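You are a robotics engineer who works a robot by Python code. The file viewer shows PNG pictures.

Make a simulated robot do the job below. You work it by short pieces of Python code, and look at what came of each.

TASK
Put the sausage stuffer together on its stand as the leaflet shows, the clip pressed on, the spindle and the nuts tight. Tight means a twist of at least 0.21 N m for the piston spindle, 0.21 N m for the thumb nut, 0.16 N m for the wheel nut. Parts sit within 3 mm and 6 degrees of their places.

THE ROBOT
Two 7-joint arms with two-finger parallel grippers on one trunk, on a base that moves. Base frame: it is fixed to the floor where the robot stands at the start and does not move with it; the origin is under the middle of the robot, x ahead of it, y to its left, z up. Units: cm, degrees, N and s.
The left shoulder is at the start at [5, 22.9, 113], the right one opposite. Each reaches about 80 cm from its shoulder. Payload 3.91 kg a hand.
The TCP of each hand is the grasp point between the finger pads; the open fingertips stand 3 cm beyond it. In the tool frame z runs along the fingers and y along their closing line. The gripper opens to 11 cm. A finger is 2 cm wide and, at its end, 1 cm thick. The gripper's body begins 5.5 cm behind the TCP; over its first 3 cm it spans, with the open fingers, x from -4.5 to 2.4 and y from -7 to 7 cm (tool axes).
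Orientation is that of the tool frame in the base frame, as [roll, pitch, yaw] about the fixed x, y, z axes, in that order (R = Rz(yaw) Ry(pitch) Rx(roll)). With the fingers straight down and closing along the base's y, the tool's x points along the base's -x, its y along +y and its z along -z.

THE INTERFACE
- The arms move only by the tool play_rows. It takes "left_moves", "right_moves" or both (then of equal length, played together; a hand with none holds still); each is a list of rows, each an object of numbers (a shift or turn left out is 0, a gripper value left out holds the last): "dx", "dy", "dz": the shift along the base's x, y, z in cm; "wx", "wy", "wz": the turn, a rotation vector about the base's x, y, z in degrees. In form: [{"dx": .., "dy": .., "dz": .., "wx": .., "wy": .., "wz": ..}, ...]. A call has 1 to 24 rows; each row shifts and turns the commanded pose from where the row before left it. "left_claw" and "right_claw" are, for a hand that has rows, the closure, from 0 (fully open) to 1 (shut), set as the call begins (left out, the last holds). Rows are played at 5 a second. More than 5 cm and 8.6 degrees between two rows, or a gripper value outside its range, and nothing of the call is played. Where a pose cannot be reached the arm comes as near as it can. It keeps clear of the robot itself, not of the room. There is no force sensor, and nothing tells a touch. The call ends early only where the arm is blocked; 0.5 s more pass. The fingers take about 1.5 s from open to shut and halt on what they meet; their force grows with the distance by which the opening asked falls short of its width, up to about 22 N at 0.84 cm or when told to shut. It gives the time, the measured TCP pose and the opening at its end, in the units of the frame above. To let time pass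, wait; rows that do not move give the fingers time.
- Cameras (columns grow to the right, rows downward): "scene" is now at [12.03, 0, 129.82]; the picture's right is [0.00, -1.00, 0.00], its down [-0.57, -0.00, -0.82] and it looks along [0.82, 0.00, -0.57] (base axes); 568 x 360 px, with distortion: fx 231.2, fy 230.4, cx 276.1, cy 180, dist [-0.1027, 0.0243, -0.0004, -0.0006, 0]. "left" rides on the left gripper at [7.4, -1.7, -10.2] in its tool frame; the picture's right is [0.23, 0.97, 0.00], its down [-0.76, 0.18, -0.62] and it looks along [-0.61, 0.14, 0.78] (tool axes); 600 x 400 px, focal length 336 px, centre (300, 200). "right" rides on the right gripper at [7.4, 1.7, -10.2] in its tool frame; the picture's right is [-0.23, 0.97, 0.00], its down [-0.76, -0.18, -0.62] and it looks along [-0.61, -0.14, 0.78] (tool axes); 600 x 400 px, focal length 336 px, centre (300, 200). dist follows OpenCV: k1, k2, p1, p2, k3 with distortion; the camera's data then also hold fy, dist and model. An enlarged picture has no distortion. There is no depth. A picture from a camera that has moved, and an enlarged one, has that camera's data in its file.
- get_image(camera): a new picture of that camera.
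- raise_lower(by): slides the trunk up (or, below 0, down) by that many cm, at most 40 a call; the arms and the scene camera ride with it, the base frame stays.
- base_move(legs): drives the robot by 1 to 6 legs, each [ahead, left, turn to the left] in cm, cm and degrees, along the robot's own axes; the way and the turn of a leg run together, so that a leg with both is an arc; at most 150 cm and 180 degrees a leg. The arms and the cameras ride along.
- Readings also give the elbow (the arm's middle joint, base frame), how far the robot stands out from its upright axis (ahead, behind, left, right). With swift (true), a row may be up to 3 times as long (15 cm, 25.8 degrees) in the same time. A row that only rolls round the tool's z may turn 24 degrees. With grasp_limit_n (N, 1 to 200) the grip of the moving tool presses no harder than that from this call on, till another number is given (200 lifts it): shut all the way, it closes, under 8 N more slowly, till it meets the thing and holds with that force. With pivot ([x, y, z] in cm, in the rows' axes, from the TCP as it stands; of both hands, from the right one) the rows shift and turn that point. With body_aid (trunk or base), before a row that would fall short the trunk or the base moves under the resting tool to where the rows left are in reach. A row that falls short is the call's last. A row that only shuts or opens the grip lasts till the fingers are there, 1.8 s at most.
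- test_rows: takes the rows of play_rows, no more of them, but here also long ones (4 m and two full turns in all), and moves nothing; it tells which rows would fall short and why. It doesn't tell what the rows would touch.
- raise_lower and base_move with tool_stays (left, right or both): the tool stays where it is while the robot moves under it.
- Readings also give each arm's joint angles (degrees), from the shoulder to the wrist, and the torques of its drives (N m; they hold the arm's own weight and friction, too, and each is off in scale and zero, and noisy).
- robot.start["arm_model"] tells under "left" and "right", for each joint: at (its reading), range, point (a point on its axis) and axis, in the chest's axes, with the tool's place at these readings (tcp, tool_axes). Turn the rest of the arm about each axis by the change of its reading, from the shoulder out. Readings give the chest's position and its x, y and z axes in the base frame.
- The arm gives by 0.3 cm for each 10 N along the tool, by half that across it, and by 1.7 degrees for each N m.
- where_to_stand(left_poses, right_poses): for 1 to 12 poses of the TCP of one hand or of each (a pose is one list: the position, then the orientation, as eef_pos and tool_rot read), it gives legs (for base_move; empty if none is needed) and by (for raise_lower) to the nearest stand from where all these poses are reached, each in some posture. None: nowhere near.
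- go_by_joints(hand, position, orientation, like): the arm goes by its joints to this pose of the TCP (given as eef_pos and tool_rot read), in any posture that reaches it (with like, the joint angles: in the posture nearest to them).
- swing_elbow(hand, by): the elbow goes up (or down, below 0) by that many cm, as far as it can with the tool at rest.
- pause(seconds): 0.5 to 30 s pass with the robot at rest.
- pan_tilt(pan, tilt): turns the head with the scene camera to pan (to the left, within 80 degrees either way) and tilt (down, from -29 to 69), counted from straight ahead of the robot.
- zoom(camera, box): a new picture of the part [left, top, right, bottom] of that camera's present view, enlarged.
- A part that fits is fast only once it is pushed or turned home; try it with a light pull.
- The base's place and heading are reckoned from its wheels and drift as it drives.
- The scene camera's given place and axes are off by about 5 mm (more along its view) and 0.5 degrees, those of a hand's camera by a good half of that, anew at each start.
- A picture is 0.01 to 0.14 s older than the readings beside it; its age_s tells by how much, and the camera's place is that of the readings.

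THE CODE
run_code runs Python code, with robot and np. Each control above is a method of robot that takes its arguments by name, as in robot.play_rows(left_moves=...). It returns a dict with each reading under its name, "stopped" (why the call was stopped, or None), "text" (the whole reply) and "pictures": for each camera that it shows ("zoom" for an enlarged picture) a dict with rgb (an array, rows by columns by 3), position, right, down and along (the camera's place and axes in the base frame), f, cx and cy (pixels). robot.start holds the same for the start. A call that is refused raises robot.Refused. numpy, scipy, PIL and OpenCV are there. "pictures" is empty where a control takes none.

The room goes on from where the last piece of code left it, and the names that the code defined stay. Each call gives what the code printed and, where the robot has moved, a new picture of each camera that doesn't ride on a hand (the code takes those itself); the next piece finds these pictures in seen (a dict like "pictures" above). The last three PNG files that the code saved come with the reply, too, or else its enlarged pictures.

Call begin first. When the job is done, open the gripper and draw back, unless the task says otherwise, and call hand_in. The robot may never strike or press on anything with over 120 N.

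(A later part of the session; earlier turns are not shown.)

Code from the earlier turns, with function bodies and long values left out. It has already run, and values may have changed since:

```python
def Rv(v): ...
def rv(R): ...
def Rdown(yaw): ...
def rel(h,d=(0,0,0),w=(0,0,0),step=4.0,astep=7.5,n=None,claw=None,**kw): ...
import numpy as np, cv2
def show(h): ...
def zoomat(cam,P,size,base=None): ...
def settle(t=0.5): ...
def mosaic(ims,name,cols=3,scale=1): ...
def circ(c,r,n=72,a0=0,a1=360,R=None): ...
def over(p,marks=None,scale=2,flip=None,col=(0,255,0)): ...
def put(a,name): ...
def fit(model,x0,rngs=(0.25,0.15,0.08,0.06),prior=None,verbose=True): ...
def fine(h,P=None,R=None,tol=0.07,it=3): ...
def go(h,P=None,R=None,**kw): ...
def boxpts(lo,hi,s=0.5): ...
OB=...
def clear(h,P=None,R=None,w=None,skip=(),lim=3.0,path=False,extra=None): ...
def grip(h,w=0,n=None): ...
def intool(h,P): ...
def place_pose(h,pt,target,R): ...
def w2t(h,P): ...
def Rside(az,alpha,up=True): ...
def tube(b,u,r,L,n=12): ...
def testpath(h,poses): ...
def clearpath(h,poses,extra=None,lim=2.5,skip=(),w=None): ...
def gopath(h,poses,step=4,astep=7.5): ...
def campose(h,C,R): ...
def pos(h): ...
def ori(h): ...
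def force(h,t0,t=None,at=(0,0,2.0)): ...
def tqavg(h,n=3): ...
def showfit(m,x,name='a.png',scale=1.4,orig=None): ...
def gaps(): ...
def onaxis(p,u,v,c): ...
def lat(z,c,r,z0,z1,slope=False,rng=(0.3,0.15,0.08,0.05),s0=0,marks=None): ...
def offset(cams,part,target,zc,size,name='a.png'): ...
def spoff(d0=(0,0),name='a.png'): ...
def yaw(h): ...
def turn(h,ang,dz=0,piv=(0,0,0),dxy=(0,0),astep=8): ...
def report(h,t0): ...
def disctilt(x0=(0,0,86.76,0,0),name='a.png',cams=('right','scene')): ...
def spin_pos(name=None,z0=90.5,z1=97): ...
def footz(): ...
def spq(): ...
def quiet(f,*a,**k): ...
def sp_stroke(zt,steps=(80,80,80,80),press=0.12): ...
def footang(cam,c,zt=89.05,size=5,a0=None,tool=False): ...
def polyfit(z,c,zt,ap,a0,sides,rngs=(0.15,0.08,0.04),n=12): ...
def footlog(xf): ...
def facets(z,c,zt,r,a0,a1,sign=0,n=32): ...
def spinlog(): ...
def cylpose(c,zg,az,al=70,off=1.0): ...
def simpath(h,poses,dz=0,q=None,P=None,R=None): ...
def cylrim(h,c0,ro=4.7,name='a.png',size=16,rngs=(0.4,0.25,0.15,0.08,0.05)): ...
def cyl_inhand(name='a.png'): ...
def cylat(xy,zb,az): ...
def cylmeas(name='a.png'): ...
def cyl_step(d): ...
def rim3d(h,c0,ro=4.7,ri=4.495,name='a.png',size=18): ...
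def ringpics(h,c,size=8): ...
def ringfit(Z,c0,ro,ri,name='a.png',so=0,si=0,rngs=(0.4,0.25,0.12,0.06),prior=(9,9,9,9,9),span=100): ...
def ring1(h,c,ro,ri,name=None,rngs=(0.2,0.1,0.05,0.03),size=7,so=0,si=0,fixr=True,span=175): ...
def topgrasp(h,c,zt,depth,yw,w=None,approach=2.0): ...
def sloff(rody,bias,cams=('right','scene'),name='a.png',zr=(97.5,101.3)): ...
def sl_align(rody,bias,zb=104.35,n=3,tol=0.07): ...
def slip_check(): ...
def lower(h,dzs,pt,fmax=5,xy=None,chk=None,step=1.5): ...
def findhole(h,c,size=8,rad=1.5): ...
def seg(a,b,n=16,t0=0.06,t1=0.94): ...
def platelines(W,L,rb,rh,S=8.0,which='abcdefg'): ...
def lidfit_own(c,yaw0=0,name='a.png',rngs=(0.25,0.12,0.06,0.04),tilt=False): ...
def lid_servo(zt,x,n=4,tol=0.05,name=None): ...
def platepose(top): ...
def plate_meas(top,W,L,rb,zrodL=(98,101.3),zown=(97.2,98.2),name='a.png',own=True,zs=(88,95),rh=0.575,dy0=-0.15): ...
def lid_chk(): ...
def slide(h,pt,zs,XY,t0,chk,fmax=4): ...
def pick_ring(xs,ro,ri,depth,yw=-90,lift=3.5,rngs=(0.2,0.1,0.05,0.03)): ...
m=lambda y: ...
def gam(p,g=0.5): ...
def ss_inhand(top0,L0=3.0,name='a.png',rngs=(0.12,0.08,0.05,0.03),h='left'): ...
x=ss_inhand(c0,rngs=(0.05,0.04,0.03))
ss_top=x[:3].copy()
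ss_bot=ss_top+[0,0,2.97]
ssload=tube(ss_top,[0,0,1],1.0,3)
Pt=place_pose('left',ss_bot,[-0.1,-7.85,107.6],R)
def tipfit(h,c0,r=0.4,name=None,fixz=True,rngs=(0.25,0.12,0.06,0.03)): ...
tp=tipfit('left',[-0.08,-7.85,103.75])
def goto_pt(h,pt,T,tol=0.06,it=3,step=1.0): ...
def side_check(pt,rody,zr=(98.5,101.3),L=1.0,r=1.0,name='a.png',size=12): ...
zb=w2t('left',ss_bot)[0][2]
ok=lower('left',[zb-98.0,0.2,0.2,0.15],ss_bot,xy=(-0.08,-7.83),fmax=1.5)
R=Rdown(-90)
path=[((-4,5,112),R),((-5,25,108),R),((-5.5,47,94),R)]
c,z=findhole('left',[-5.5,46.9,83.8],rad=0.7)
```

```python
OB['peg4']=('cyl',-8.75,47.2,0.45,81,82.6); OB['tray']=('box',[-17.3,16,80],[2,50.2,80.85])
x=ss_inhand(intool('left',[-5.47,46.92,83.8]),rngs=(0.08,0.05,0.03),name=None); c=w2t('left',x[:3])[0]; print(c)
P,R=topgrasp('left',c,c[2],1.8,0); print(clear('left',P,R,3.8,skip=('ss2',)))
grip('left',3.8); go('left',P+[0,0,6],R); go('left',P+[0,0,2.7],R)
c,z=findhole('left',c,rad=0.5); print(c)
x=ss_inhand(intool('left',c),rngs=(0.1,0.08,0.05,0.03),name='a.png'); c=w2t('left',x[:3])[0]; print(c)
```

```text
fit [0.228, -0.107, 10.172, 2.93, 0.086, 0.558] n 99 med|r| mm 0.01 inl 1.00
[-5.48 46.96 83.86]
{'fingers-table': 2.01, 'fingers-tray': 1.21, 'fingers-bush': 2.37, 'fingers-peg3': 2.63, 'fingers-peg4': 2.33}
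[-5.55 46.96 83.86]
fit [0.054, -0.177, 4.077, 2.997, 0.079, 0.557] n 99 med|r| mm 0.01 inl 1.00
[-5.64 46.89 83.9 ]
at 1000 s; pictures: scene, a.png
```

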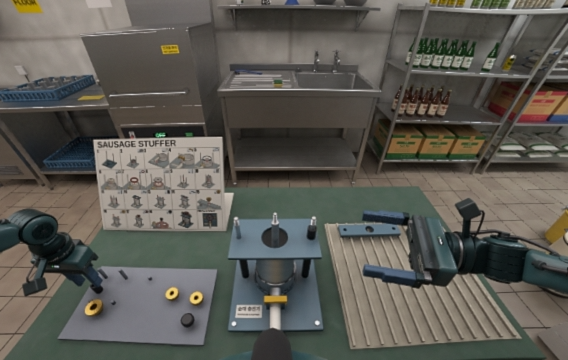

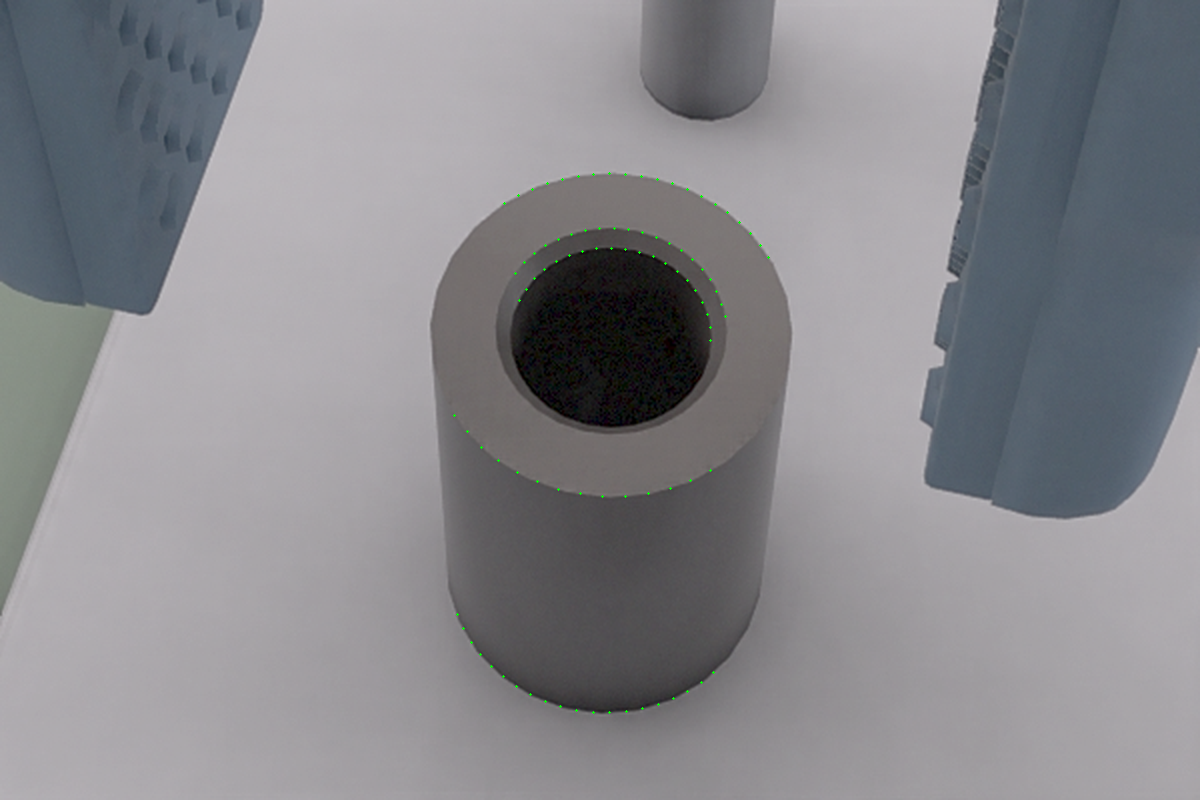

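```python
P,R=topgrasp('left',c,c[2],1.7,0); P=P+R[:,1]*0.05
go('left',P,R,step=1.5); fine('left',P,R,it=2)
x=ss_inhand(intool('left',c),rngs=(0.1,0.08,0.05,0.03),name=None)
print(grip('left',0,10),grip('left',0,200))
rel('left',[0,0,4],step=1); rel('left',[0,0,4]); settle()
x=ss_inhand([x[0],0,x[2]],rngs=(0.06,0.04,0.03),name='a.png')
ss_top=x[:3].copy(); ss_bot=ss_top+[0,0,2.99]; OB.pop('ss2'); ssload=tube(ss_top,[0,0,1],1.0,3)
R=Rdown(-90); Pt=place_pose('left',ss_bot,[-0.1,8.2,107.6],R)
path=[((-5,35,104),Rdown(-45)),((-2,18,112),R),(Pt,R)]
print(clearpath('left',path,extra=ssload),testpath('left',path)); gopath('left',path); show('left')
tp=tipfit('left',[-0.1,8.2,103.75],name='b.png')
```

```text
fit [0.047, -0.091, 1.39, 2.941, 0.074, 0.554] n 97 med|r| mm 0.01 inl 1.00
1.9 1.87
fit [0.049, -0.008, 1.385, 2.931, 0.074, 0.555] n 98 med|r| mm 0.01 inl 1.00
{} every row is in reach
left P [ -0.42   8.18 111.8 ] rot(vs down) [  0.2   -0.02 -89.64] w 1.87 j [103.5  28.3 -92.   99.9 102.4 -92.4 -17.8] tq [13.98 -0.54  5.48 -1.21  0.03  0.07  0.06] elbow [-11.33  35.72 129.31] chest [-44.25   0.06 122.58]
fit [-0.207, 8.26, 103.75, 0.399] n 34 med|r| mm 0.02 inl 1.00
at 1013 s; pictures: scene, a.png, b.png
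```

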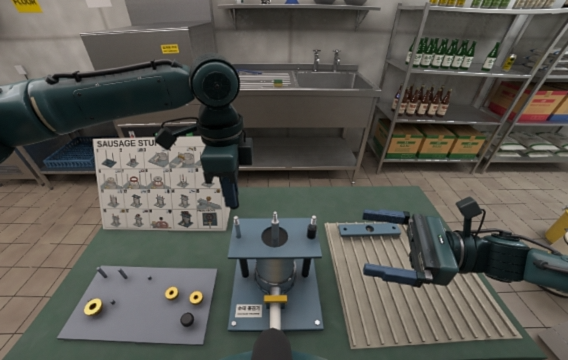

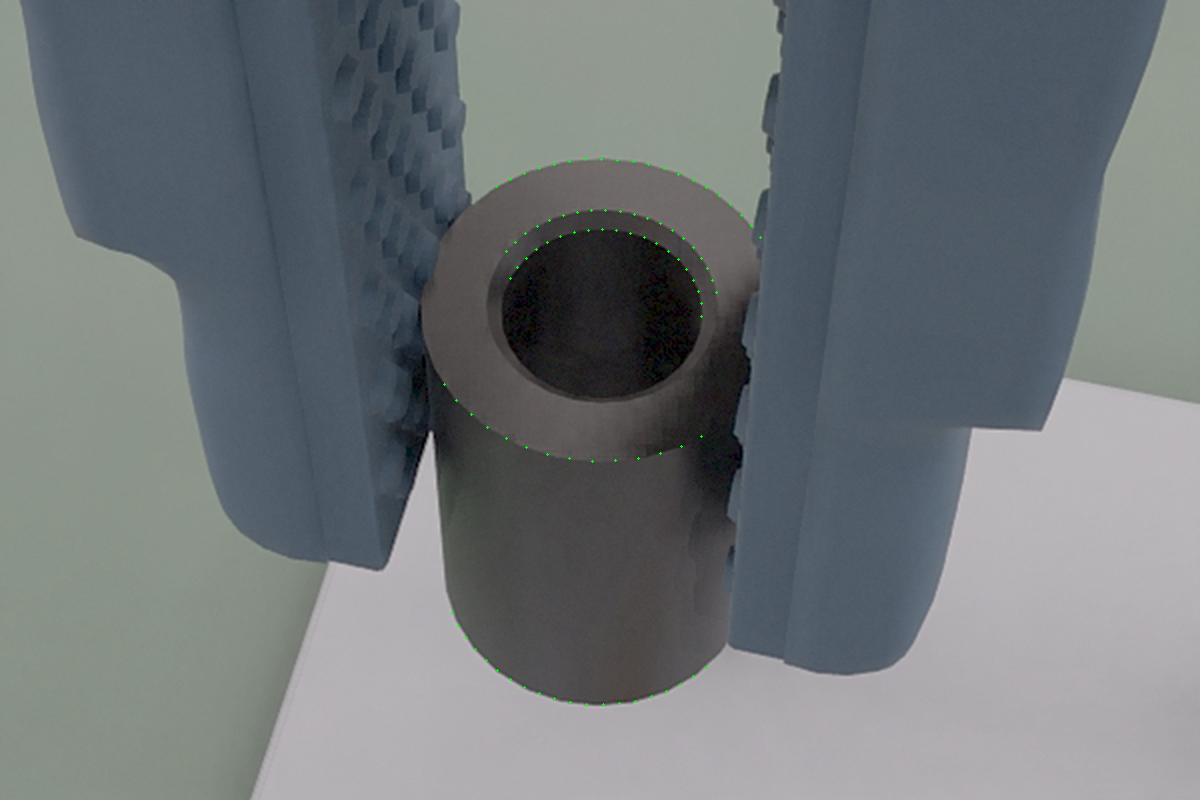

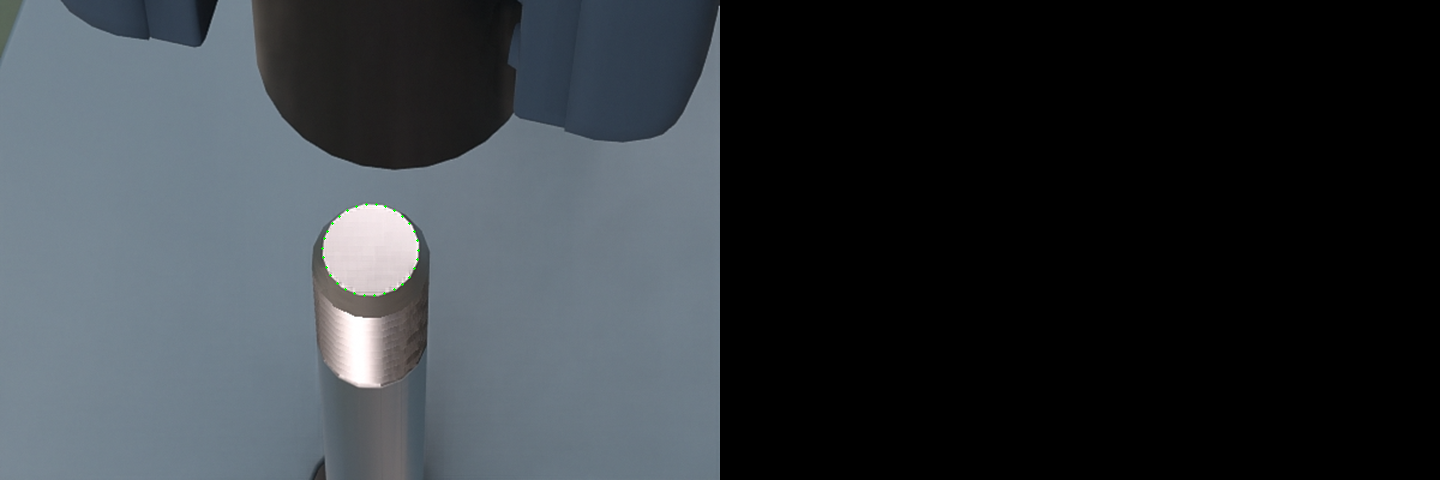

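```python
goto_pt('left',ss_bot,[tp[0],tp[1],104.3])
side_check(ss_bot,8,name='b.png',size=14)
ok=lower('left',[0.4,0.4,0.6,2,2],ss_bot,xy=tp[:2],fmax=4); assert ok
zb=w2t('left',ss_bot)[0][2]
ok=lower('left',[zb-98.0,0.2,0.2,0.15],ss_bot,xy=tp[:2],fmax=1.5)
grip('left',3.6); go('left',pos('left')+[0,0,9],Rdown(-90),step=2.5)
put(over(zoomat('right',[0,0,101],24),None,1.4),'a.png')
OB['ssL']=('cyl',0,8,1.05,97,100.7)
```

```text
at [ -0.31   8.22 104.48] target [ -0.21   8.26 104.3 ]
right: lateral -0.004 [-0.97  0.25] r 0.99/0.49 q 1.00/1.00
cmd 0.40 got 0.39 pt [ -0.14   8.26 104.1 ] F [-0.2  0.4  0.3] M [-0.09 -0.03  0.02] w 1.87 
cmd 0.40 got 0.57 pt [ -0.23   8.26 103.52] F [-0.  -0.9  0.3] M [0.23 0.01 0.02] w 1.87 
cmd 0.60 got 0.64 pt [ -0.18   8.35 102.88] F [-0.6  0.5  0.4] M [-0.07 -0.08  0.02] w 1.87 
cmd 2.00 got 2.02 pt [ -0.16   8.21 100.86] F [-1.2  0.2  0.9] M [-0.01 -0.26  0.04] w 1.87 
cmd 2.00 got 1.74 pt [-0.12  8.28 99.12] F [-0.  -0.1 -0.3] M [ 0.09  0.03 -0.02] w 1.85 
cmd 1.12 got 1.34 pt [-0.26  8.32 97.78] F [-1.8  0.6 -0.3] M [-0.04 -0.07 -0.01] w 1.85 
cmd 0.20 got 0.15 pt [-0.14  8.25 97.64] F [ 1.2 -1.2 -3.3] M [ 0.06 -0.03 -0.01] w 1.85
at 1028 s; pictures: scene, b.png, a.png
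```

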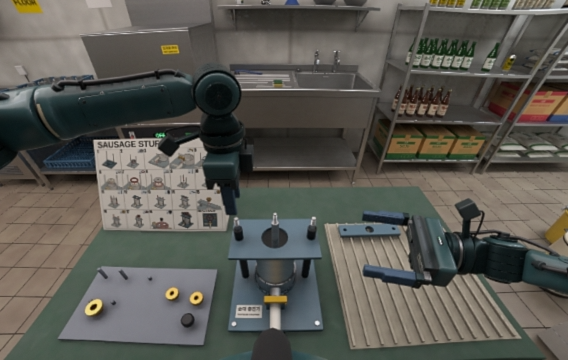

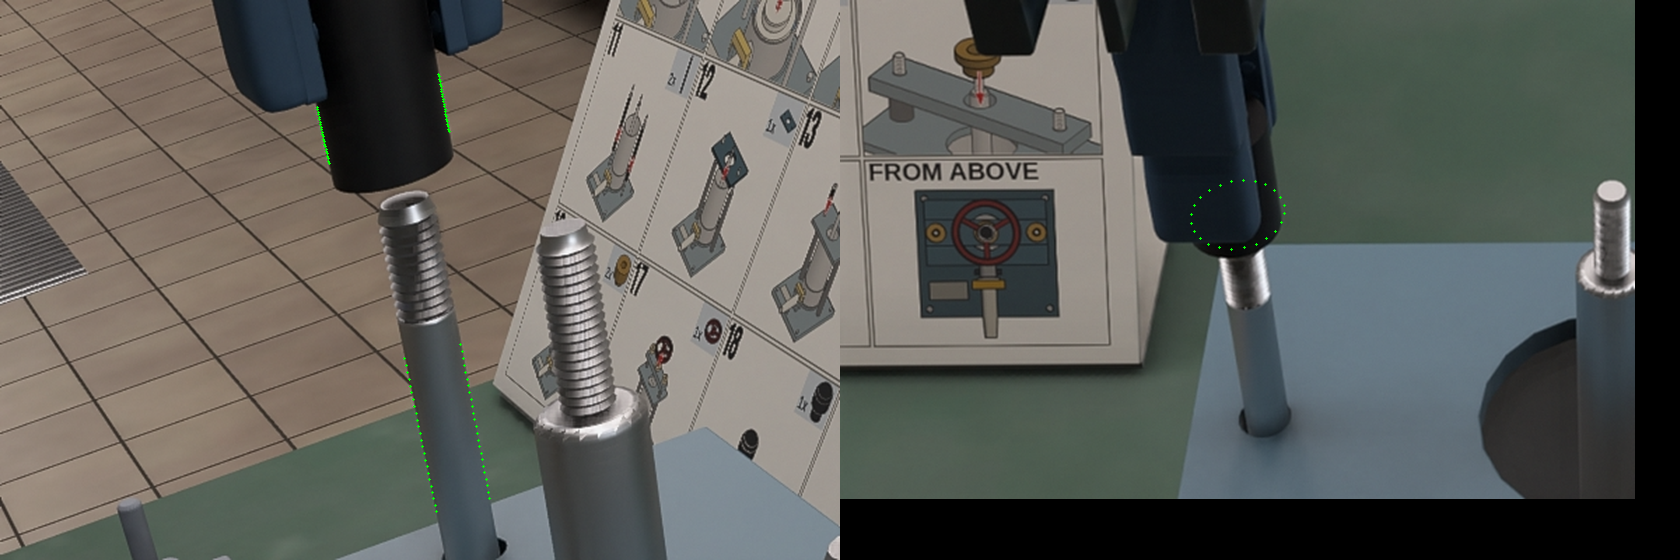

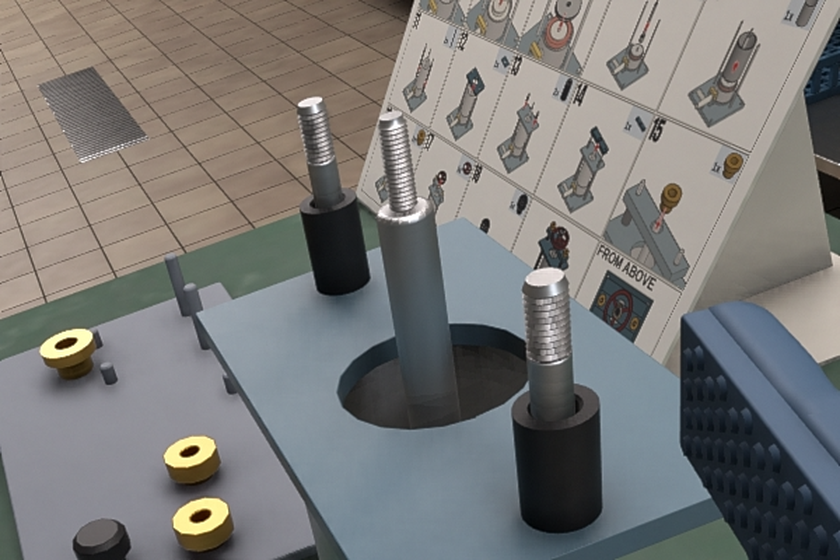

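```python
go('left',(-2,21,112),Rdown(-90)); Rl=Rside(-80,34,False); Pl=campose('left',[-5,33,117],Rl); go('left',Pl,Rl); grip('left',11)
path=[((-4,-24,108),Rside(82,50)),((12,-23,100),Rdown(-90))]
print(clearpath('right',path),testpath('right',path)); gopath('right',path); show('right')
zB=zoomat('right',[14,-30,82.6],30)
def m(x):
    R=Rv([0,0,x[3]]); return [(zB,l@R.T+x[:3]) for l in platelines(x[4],x[5],x[6],x[7])]
x=fit(m,[14.1,-29.95,82.6,0,4.2,19.4,1.36,0.58],rngs=(0.3,0.15,0.08,0.05,0.04)); xb=x
showfit(m,x,'a.png',1.6)
```

```text
{} every row is in reach
right P [ 11.91 -22.88 100.09] rot(vs down) [  0.3   -0.29 -89.99] w 11.0 j [  98.5   34.4 -111.4   74.   -78.6   75.9  -53.3] tq [16.15  0.61  6.45 -2.51 -0.22 -0.06 -0.06] elbow [-12.73 -38.71 125.95] chest [-44.12   0.07 122.49]
fit [14.167, -29.835, 82.778, -0.035, 4.118, 19.423, 1.357, 0.579] n 143 med|r| mm 0.05 inl 0.97
at 1037 s; pictures: scene, a.png
```

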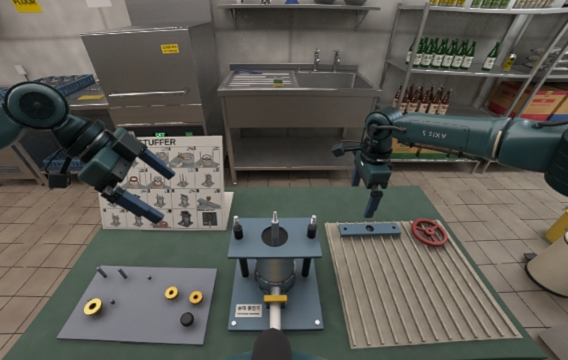

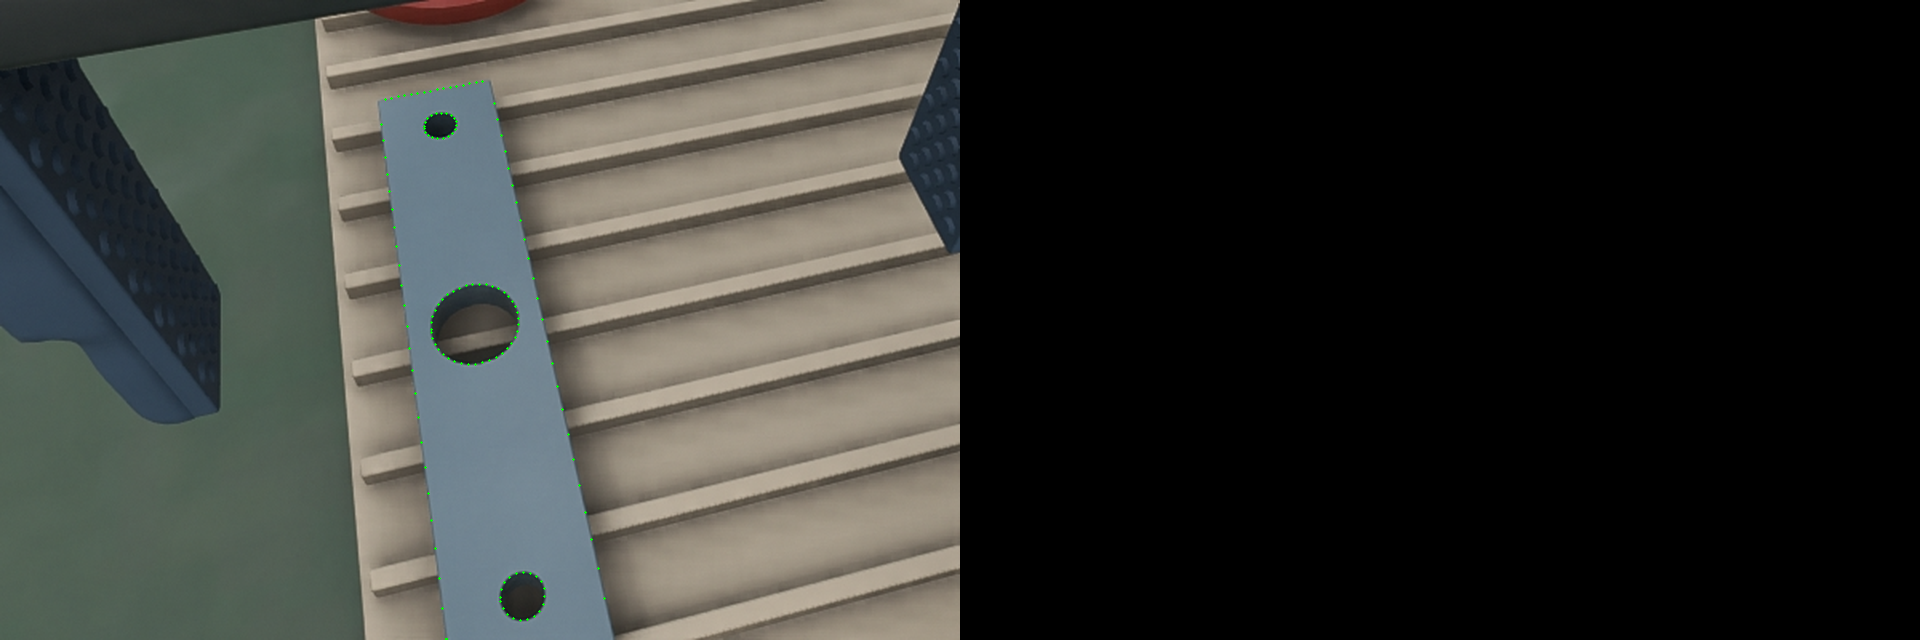

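```python
def barfit_own(c,yaw0=0,name='a.png',rngs=(0.25,0.12,0.06,0.04),tilt=False):
    z=zoomat('right',c,16)
    def m(x):
        R=Rv([0,0,x[3]])@Rv([x[4],x[5],0])
        L=[seg([s*2.055,1.4,0],[s*2.055,4.6,0],12,0,1) for s in(1,-1)]+[seg([s*2.055,-5.5,0],[s*2.055,-3.8,0],6,0,1) for s in(1,-1)]+[circ([0,0,0],1.355,40,0,355)]
        return [(z,l@R.T+x[:3]) for l in L]
    x=fit(m,np.r_[c,yaw0,0,0],rngs=rngs,prior=[9,9,9,9]+([3,3] if tilt else [0.01,0.01]))
    if name: showfit(m,x,name,1.6)
    return x
grip('right',6.2)
R=Rdown(-90); P=np.array([xb[0],xb[1],xb[2]+3-1.2])-R[:,1]*0.04
go('right',P+[0,0,2.5],R); x=barfit_own(xb[:3],name=None)
P=np.array([x[0],x[1],x[2]+3-1.2])-R[:,1]*0.04
go('right',P,R,step=1); fine('right',P,R,it=2); x=barfit_own(x[:3],name=None); print(intool('right',x[:3]))
print(grip('right',0,10),grip('right',0,200))
x=barfit_own(x[:3],name=None); bar_top=intool('right',x[:3]); print(bar_top)
t0r=tqavg('right'); rel('right',[0,0,2],step=0.5); settle(); print(force('right',t0r).round(1))
x=barfit_own(w2t('right',bar_top)[0],tilt=True); print(intool('right',x[:3]))
```

```text
fit [14.292, -29.839, 82.759, -0.097, -0.0, -0.0] n 81 med|r| mm 0.07 inl 1.00
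fit [14.284, -29.837, 82.699, -0.06, -0.0, 0.0] n 79 med|r| mm 0.06 inl 0.99
[ 0.13 -0.08  1.83]
4.18 4.19
fit [14.421, -29.831, 82.719, -0.222, -0.0, -0.0] n 80 med|r| mm 0.07 inl 0.97
[0.15 0.07 1.82]
[ 0.9  0.1  2.4 -0.   0.3  0. ]
fit [14.314, -29.654, 84.862, -0.536, 0.054, 0.323] n 80 med|r| mm 0.06 inl 0.95
[0.18 0.08 1.76]
at 1050 s; pictures: scene, a.png
```

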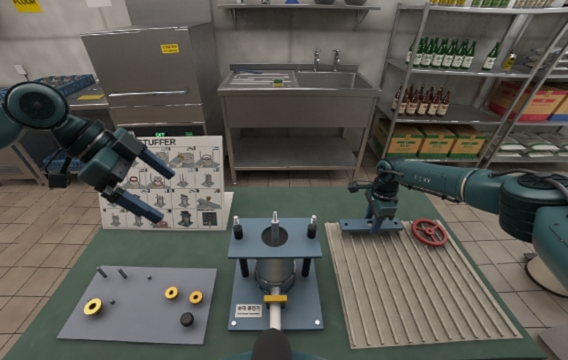

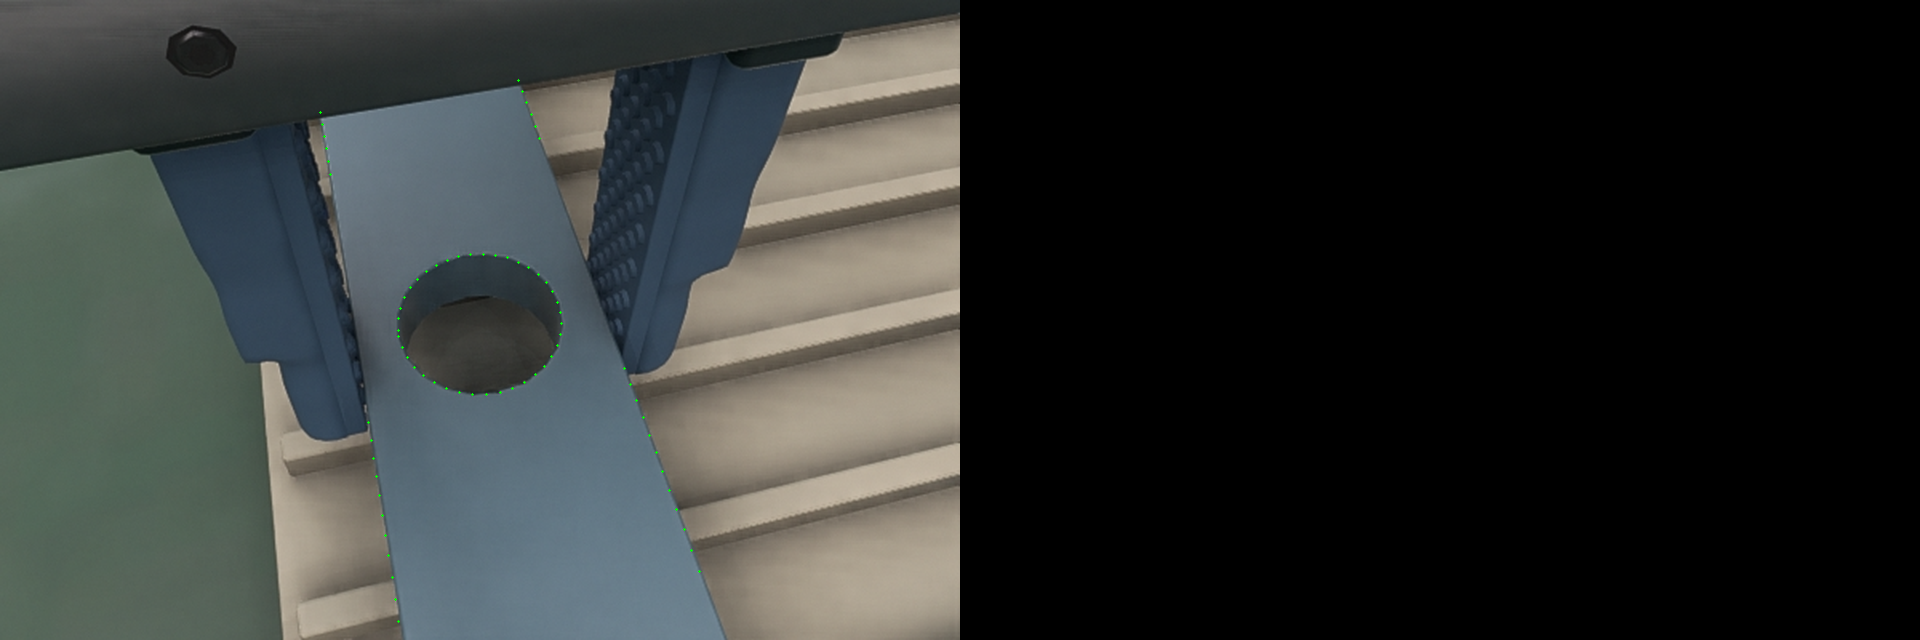

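```python
bar_top=np.array([0.15,0.07,1.81]); barload=boxpts([-9.55,-2,1.81],[9.85,2.13,3.3],0.5); OB.pop('bar')
R=Rdown(-90)
path=[((10,-30,98),R),((3,-24,110.5),R),(place_pose('right',bar_top,[-0.03,0.2,108.5],R),R)]
print(clearpath('right',path,extra=barload),testpath('right',path)); gopath('right',path,step=3)
x=barfit_own(w2t('right',bar_top)[0],tilt=True,name=None); print(intool('right',x[:3]))
sp=tipfit('right',[0,0.15,105.26],r=0.32,name='b.png')
goto_pt('right',bar_top,[-0.03,0.2,106.0],it=2)
def bar_meas(name='a.png',dy0=-0.2):
    W,L,rb,rh=4.11,19.4,1.355,0.578; C,Rp=platepose(bar_top); ims=[]
    z=zoomat('scene',[0,0,C[2]-2],28)
    def m(x):
        R=Rv([0,0,x[3]])@Rp; Ls=[seg([s*W/2,y0,0],[s*W/2,y1,0],12,0,1) for s in(1,-1) for y0,y1 in((4,9.3),(-9.3,-5))]+platelines(W,L,rb,rh,which='cdfg')
        return [(z,l@R.T+C+[x[0],x[1],x[2]]) for l in Ls]
    xs=fit(m,[-0.15,dy0,0.1,0],rngs=(0.2,0.12,0.08),verbose=False); mk=[k[1] for k in m(xs)]; R=Rv([0,0,xs[3]])@Rp; ds=[]
    for s in(1,-1):
        b=lat(z,(0,8*s),1.0,85,91,marks=mk,rng=(0.2,0.1,0.05)); b2=lat(z,(0,8*s),1.0,98,100.3,marks=mk,rng=(0.2,0.1,0.05)); H=C+xs[:3]+R@[0,8*s,0]; ds.append((b[0]@H[:2]-b[1],b2[0]@H[:2]-b2[1]))
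    ims.append(over(z,mk,1.5)); dy=np.mean(ds)/0.97
    print('scene: fit',xs,'hole-sleeve',np.round(ds,3).tolist(),'dy %.3f'%dy,'yaw %.2f'%(xs[3]+rv(Rp)[2]))
    z=zoomat('left',[0,6,C[2]-2],17)
    def m(x):
        R=Rv([0,0,x[3]])@Rp; Ls=[seg([s*W/2,2,0],[s*W/2,9.3,0],12,0,1) for s in(1,-1)]+platelines(W,L,rb,rh,which='cfg')
        return [(z,l@R.T+C+[x[0],x[1],x[2]]) for l in Ls]
    xl=fit(m,[-0.15,0.2,0.05,0],rngs=(0.2,0.12,0.06,0.04),verbose=False,prior=[9,0.5,0.5,9]); mk=[k[1] for k in m(xl)]; R=Rv([0,0,xl[3]])@Rp
    b=lat(z,(0,8),0.49,101.1,102.0,marks=mk,rng=(0.2,0.1,0.05)); H=C+xl[:3]+R@[0,8,0]; dl=b[0]@H[:2]-b[1]; dxL=(dl-b[0][1]*dy)/b[0][0]
    ims.append(over(z,mk,1.5)); print('left: fit',xl,'rod r %.2f q %.2f'%b[3:],'dxL %.3f'%dxL,'yaw %.2f'%(xl[3]+rv(Rp)[2]))
    if name: mosaic(ims,name,2)
    print('C',C,'rot',rv(Rp)); return dxL,dy,xl[3]+rv(Rp)[2]
dx,dy,yw=bar_meas()
```

```text
{'load-spindle': 1.61, 'fingers-spindle': 2.25} every row is in reach
fit [-0.226, 0.262, 108.546, -0.243, -0.785, 0.153] n 76 med|r| mm 0.06 inl 0.87
[0.23 0.09 1.7 ]
fit [0.006, 0.145, 105.26, 0.333] n 7 med|r| mm 0.01 inl 0.86
at [  0.06   0.21 105.98] target [ -0.03   0.2  106.  ]
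scene: fit [-0.15 -0.18  0.07 -0.01] hole-sleeve [[-0.01, -0.005], [0.004, 0.065]] dy 0.014 yaw -0.08
left: fit [-0.28  0.65  0.13  0.1 ] rod r 0.50 q 0.27 dxL -0.189 yaw 0.04
C [  0.06   0.21 105.98] rot [-0.09  0.03 -0.06]
at 1057 s; pictures: scene, b.png, a.png
```

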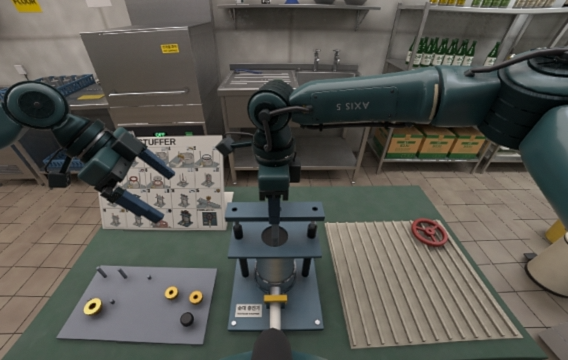

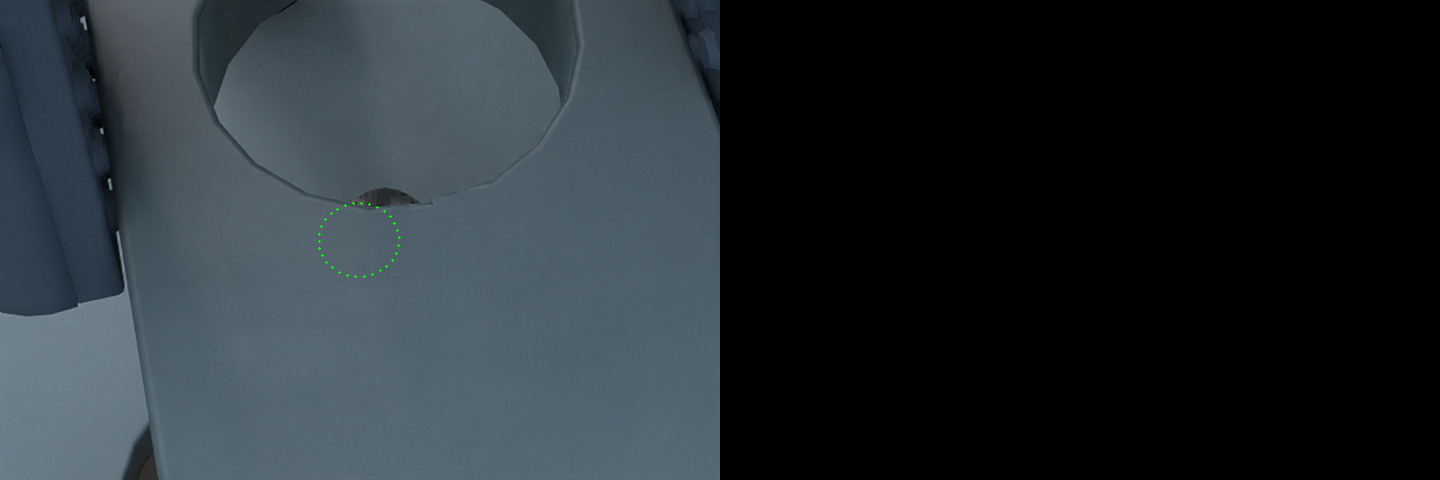

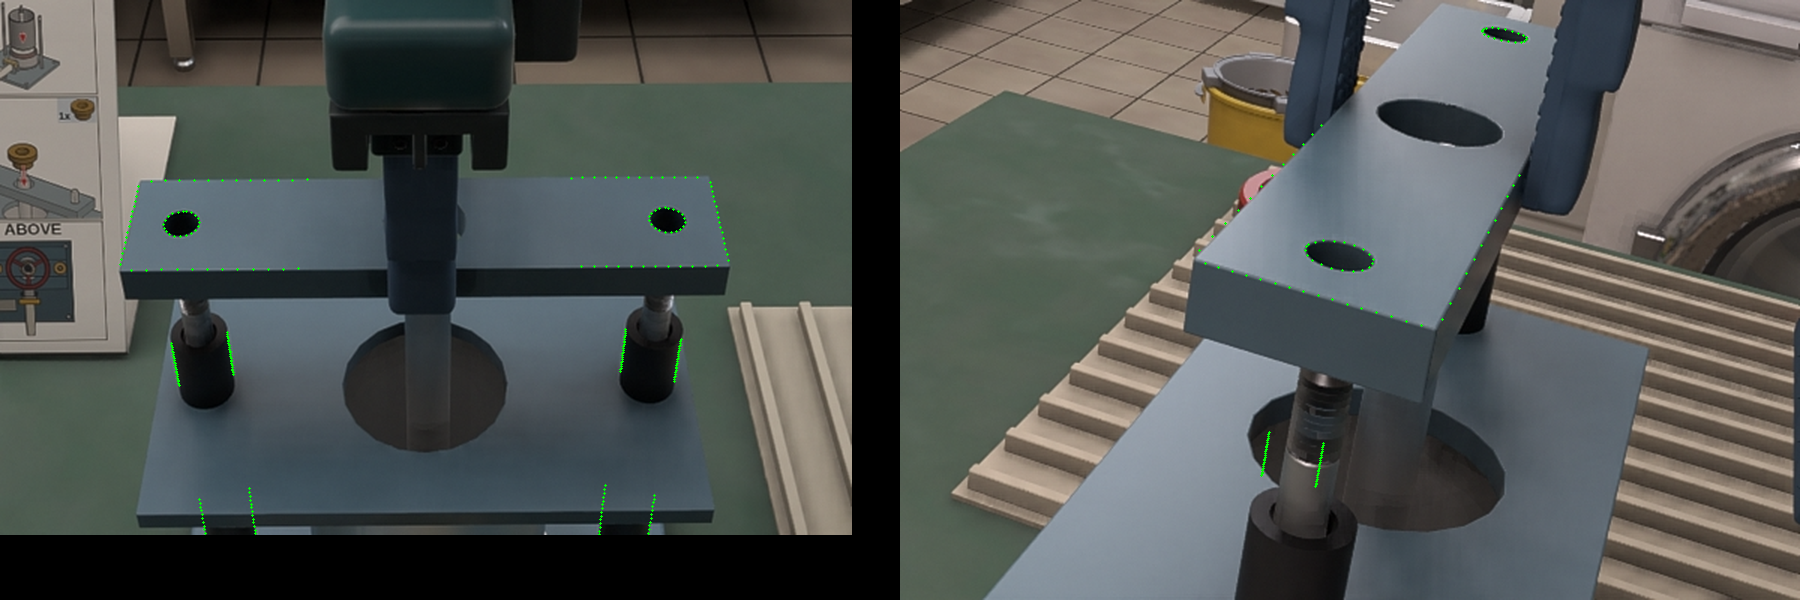

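```python
def bar_meas(name='a.png',dy0=-0.2):
    W,L,rb,rh=4.11,19.4,1.355,0.578; C,Rp=platepose(bar_top); ims=[]
    z=zoomat('scene',[0,0,C[2]-2],28)
    def m(x):
        R=Rv([0,0,x[3]])@Rp; Ls=[seg([s*W/2,y0,0],[s*W/2,y1,0],12,0,1) for s in(1,-1) for y0,y1 in((4,9.3),(-9.3,-5))]+platelines(W,L,rb,rh,which='cdfg')
        return [(z,l@R.T+C+[x[0],x[1],x[2]]) for l in Ls]
    xs=fit(m,[-0.15,dy0,0.1,0],rngs=(0.2,0.12,0.08),verbose=False); mk=[k[1] for k in m(xs)]; R=Rv([0,0,xs[3]])@Rp; ds=[]
    for s in(1,-1):
        b2=lat(z,(0,8*s),1.0,98,100.3,marks=mk,rng=(0.2,0.1,0.05)); H=C+xs[:3]+R@[0,8*s,0]; ds.append(b2[0]@H[:2]-b2[1])
    ims.append(over(z,mk,1.5)); dy=np.mean(ds)/0.97
    print('scene: fit',xs,'hole-sleeve',np.round(ds,3).tolist(),'dy %.3f'%dy,'yaw %.2f'%(xs[3]+rv(Rp)[2]))
    z=zoomat('left',[0,6,C[2]-2],17)
    def m(x):
        R=Rv([0,0,x[3]])@Rp; Ls=[seg([s*W/2,2,0],[s*W/2,9.3,0],12,0,1) for s in(1,-1)]+platelines(W,L,rb,rh,which='cfg')
        return [(z,l@R.T+C+[x[0],x[1],x[2]]) for l in Ls]
    xl=fit(m,[-0.25,0.5,0.1,0],rngs=(0.2,0.12,0.06,0.04),verbose=False,prior=[9,0.5,0.5,9]); mk=[k[1] for k in m(xl)]; R=Rv([0,0,xl[3]])@Rp
    b=lat(z,(-0.28,8.4),0.49,101.2,101.9,marks=mk,rng=(0.15,0.1,0.05)); H=C+xl[:3]+R@[0,8,0]; dl=b[0]@H[:2]-b[1]; dxL=(dl-b[0][1]*dy)/b[0][0]
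    ims.append(over(z,mk,1.5)); print('left: fit',xl,'rod r %.2f q %.2f'%b[3:],'dxL %.3f'%dxL,'yaw %.2f'%(xl[3]+rv(Rp)[2]))
    if name: mosaic(ims,name,2)
    print('C',C,'rot',rv(Rp)); return dxL,dy,xl[3]+rv(Rp)[2]
dx,dy,yw=bar_meas()
```

```text
scene: fit [-0.15 -0.18  0.07 -0.01] hole-sleeve [-0.005, 0.066] dy 0.031 yaw -0.07
left: fit [-0.28  0.65  0.13  0.1 ] rod r 0.49 q 0.90 dxL 0.146 yaw 0.04
C [  0.06   0.21 105.98] rot [-0.09  0.03 -0.06]
at 1057 s; pictures: a.png
```

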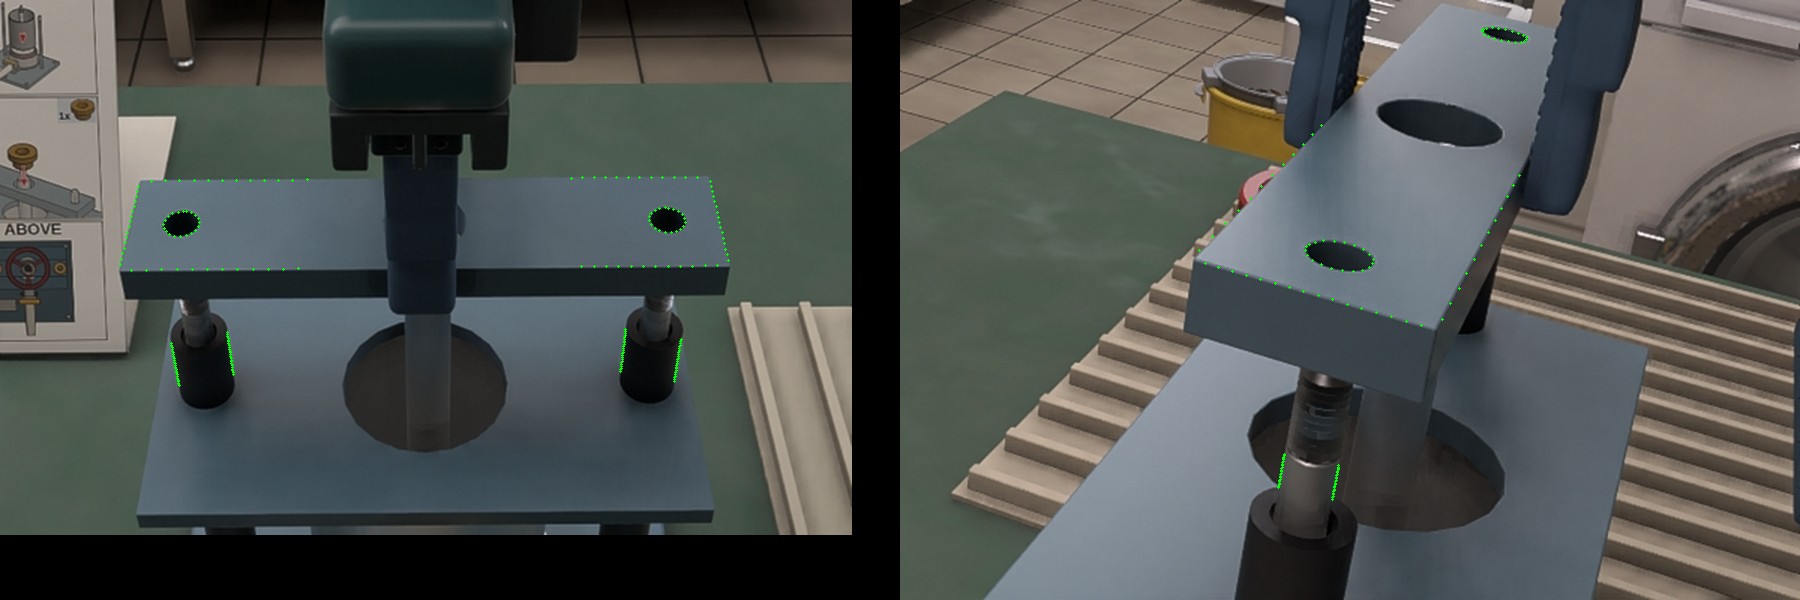

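```python
def bar_chk():
    x=quiet(barfit_own,w2t('right',bar_top)[0],0,None,rngs=(0.12,0.06,0.04),tilt=True); r=rv(ori('right')@Rdown(-90).T)
    return (intool('right',x[:3])-bar_top).round(2),(x[4:6]-r[:2]).round(1)
XY=np.array([-0.05,0.2]); t0r=tqavg('right'); print(bar_chk())
ok=slide('right',bar_top,[105.6,105.35,105.1,104.8,104.5,104.1,103.6],XY,t0r,bar_chk,fmax=2.5)
mosaic([over(zoomat(c,[0,0,103],26),None,1.5) for c in('scene','left')],'a.png',2)
```

```text
(array([ 0.02,  0.02, -0.01]), array([-0.7,  0. ]))
[ -0.04   0.27 105.58] [-0.36  0.34 -0.07 -0.05 -0.07 -0.01] (array([ 0.03,  0.02, -0.03]), array([-1. ,  0.6]))
[ -0.02   0.31 105.44] [ 0.08 -0.43  0.02  0.1   0.03 -0.01] (array([ 0.03,  0.01, -0.03]), array([-0.8,  0.4]))
[ -0.05   0.17 105.25] [ 0.01 -0.33 -0.11  0.08 -0.   -0.01] (array([ 0.04,  0.02, -0.05]), array([-1.4,  0.5]))
[ -0.02   0.21 104.56] [-0.46 -0.59  0.26  0.13 -0.07 -0.02] (array([ 0.02,  0.01, -0.02]), array([-0.7, -0. ]))
[ -0.06   0.15 104.53] [ 0.17 -1.63  0.08 -0.   -0.01  0.02] (array([ 0.01,  0.01, -0.02]), array([-0.6, -0.3]))
[ -0.05   0.1  104.19] [-0.96 -0.9  -0.66  0.05 -0.15  0.  ] (array([ 0.01,  0.01, -0.01]), array([-0.8,  0.5]))
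[  0.05   0.1  103.6 ] [-0.75 -3.18 -0.56  0.14 -0.15  0.  ] (array([ 0.02,  0.02, -0.03]), array([-1.1,  0.1]))
at 1066 s; pictures: scene, a.png
```

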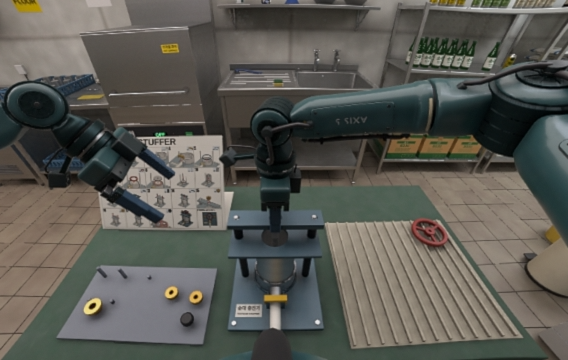

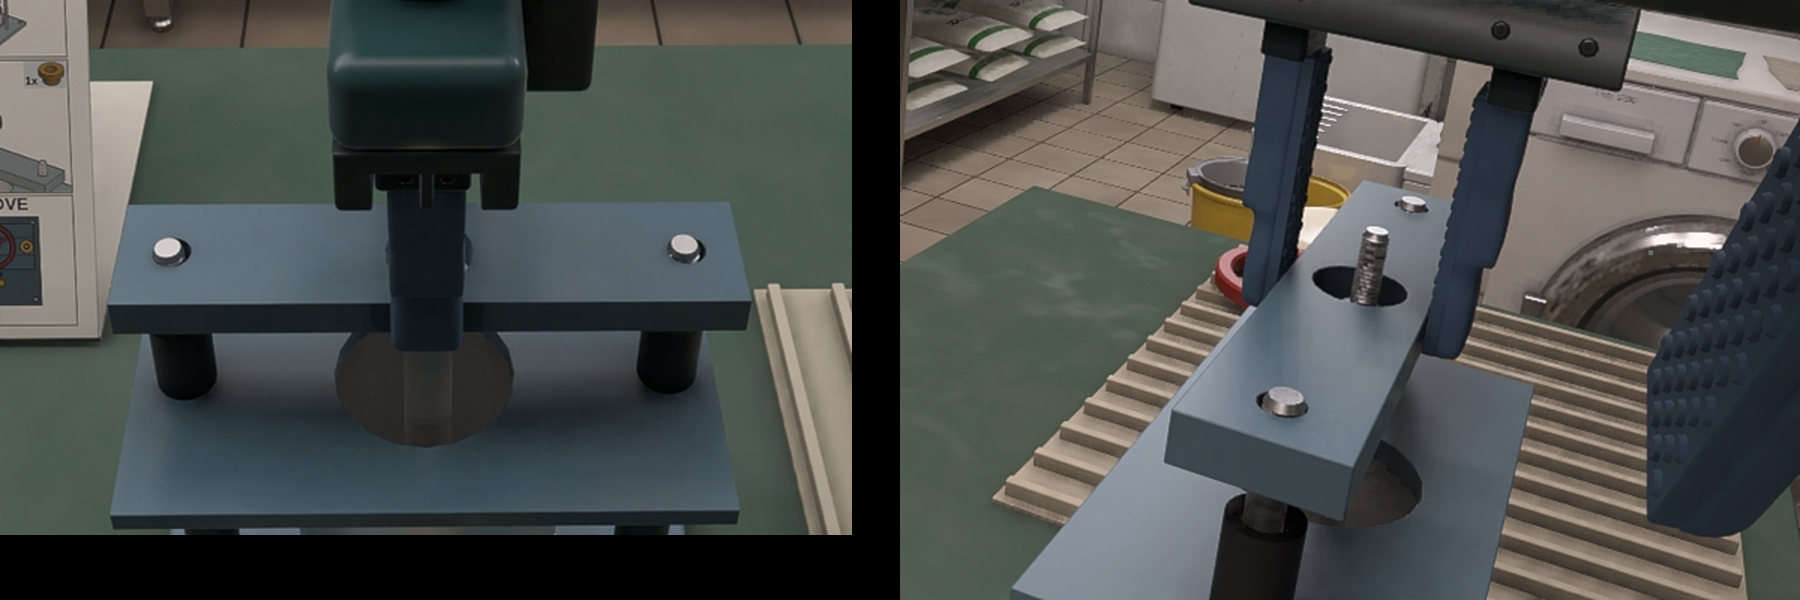

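```python
XY=np.array([-0.03,0.22])
ok=slide('right',bar_top,[103.0,102.5,102.25,102.08,101.95,101.85],XY,t0r,bar_chk,fmax=2.2)
print(grip('right',6))
x=barfit_own(w2t('right',bar_top)[0],tilt=True,name=None); print(x)
rel('right',[0,0,1.8],step=0.6); rel('right',[0,0,5],step=2); settle()
OB['bar']=('box',[-2.06,-9.7,100.6],[2.06,9.7,102.15])
x=barfit_own(x[:3],tilt=False,name=None)
sp=tipfit('right',[x[0]-0.1,x[1]-0.1,105.26],r=0.32,name='b.png'); print('spindle minus bar centre',sp[:2]-x[:2])
mosaic([over(zoomat('right',[0,0,103],9),None,1.5),over(zoomat('left',[0,2,101],22),None,1.5)],'a.png',2)
```

```text
[ -0.05   0.11 103.51] [  0.76   3.2  -11.61  -0.09  -0.14  -0.05] (array([ 0.02,  0.01, -0.03]), array([-1. ,  0.1]))
5.98
fit [0.069, 0.093, 103.582, -0.354, -0.51, 0.565] n 77 med|r| mm 0.05 inl 0.91
[  0.07   0.09 103.58  -0.35  -0.51   0.56]
fit [-0.033, 0.093, 103.663, -0.525, 0.0, 0.0] n 81 med|r| mm 0.05 inl 0.90
fit [-0.269, 0.028, 105.26, 0.302] n 34 med|r| mm 0.01 inl 1.00
spindle minus bar centre [-0.24 -0.06]
at 1071 s; pictures: scene, b.png, a.png
```

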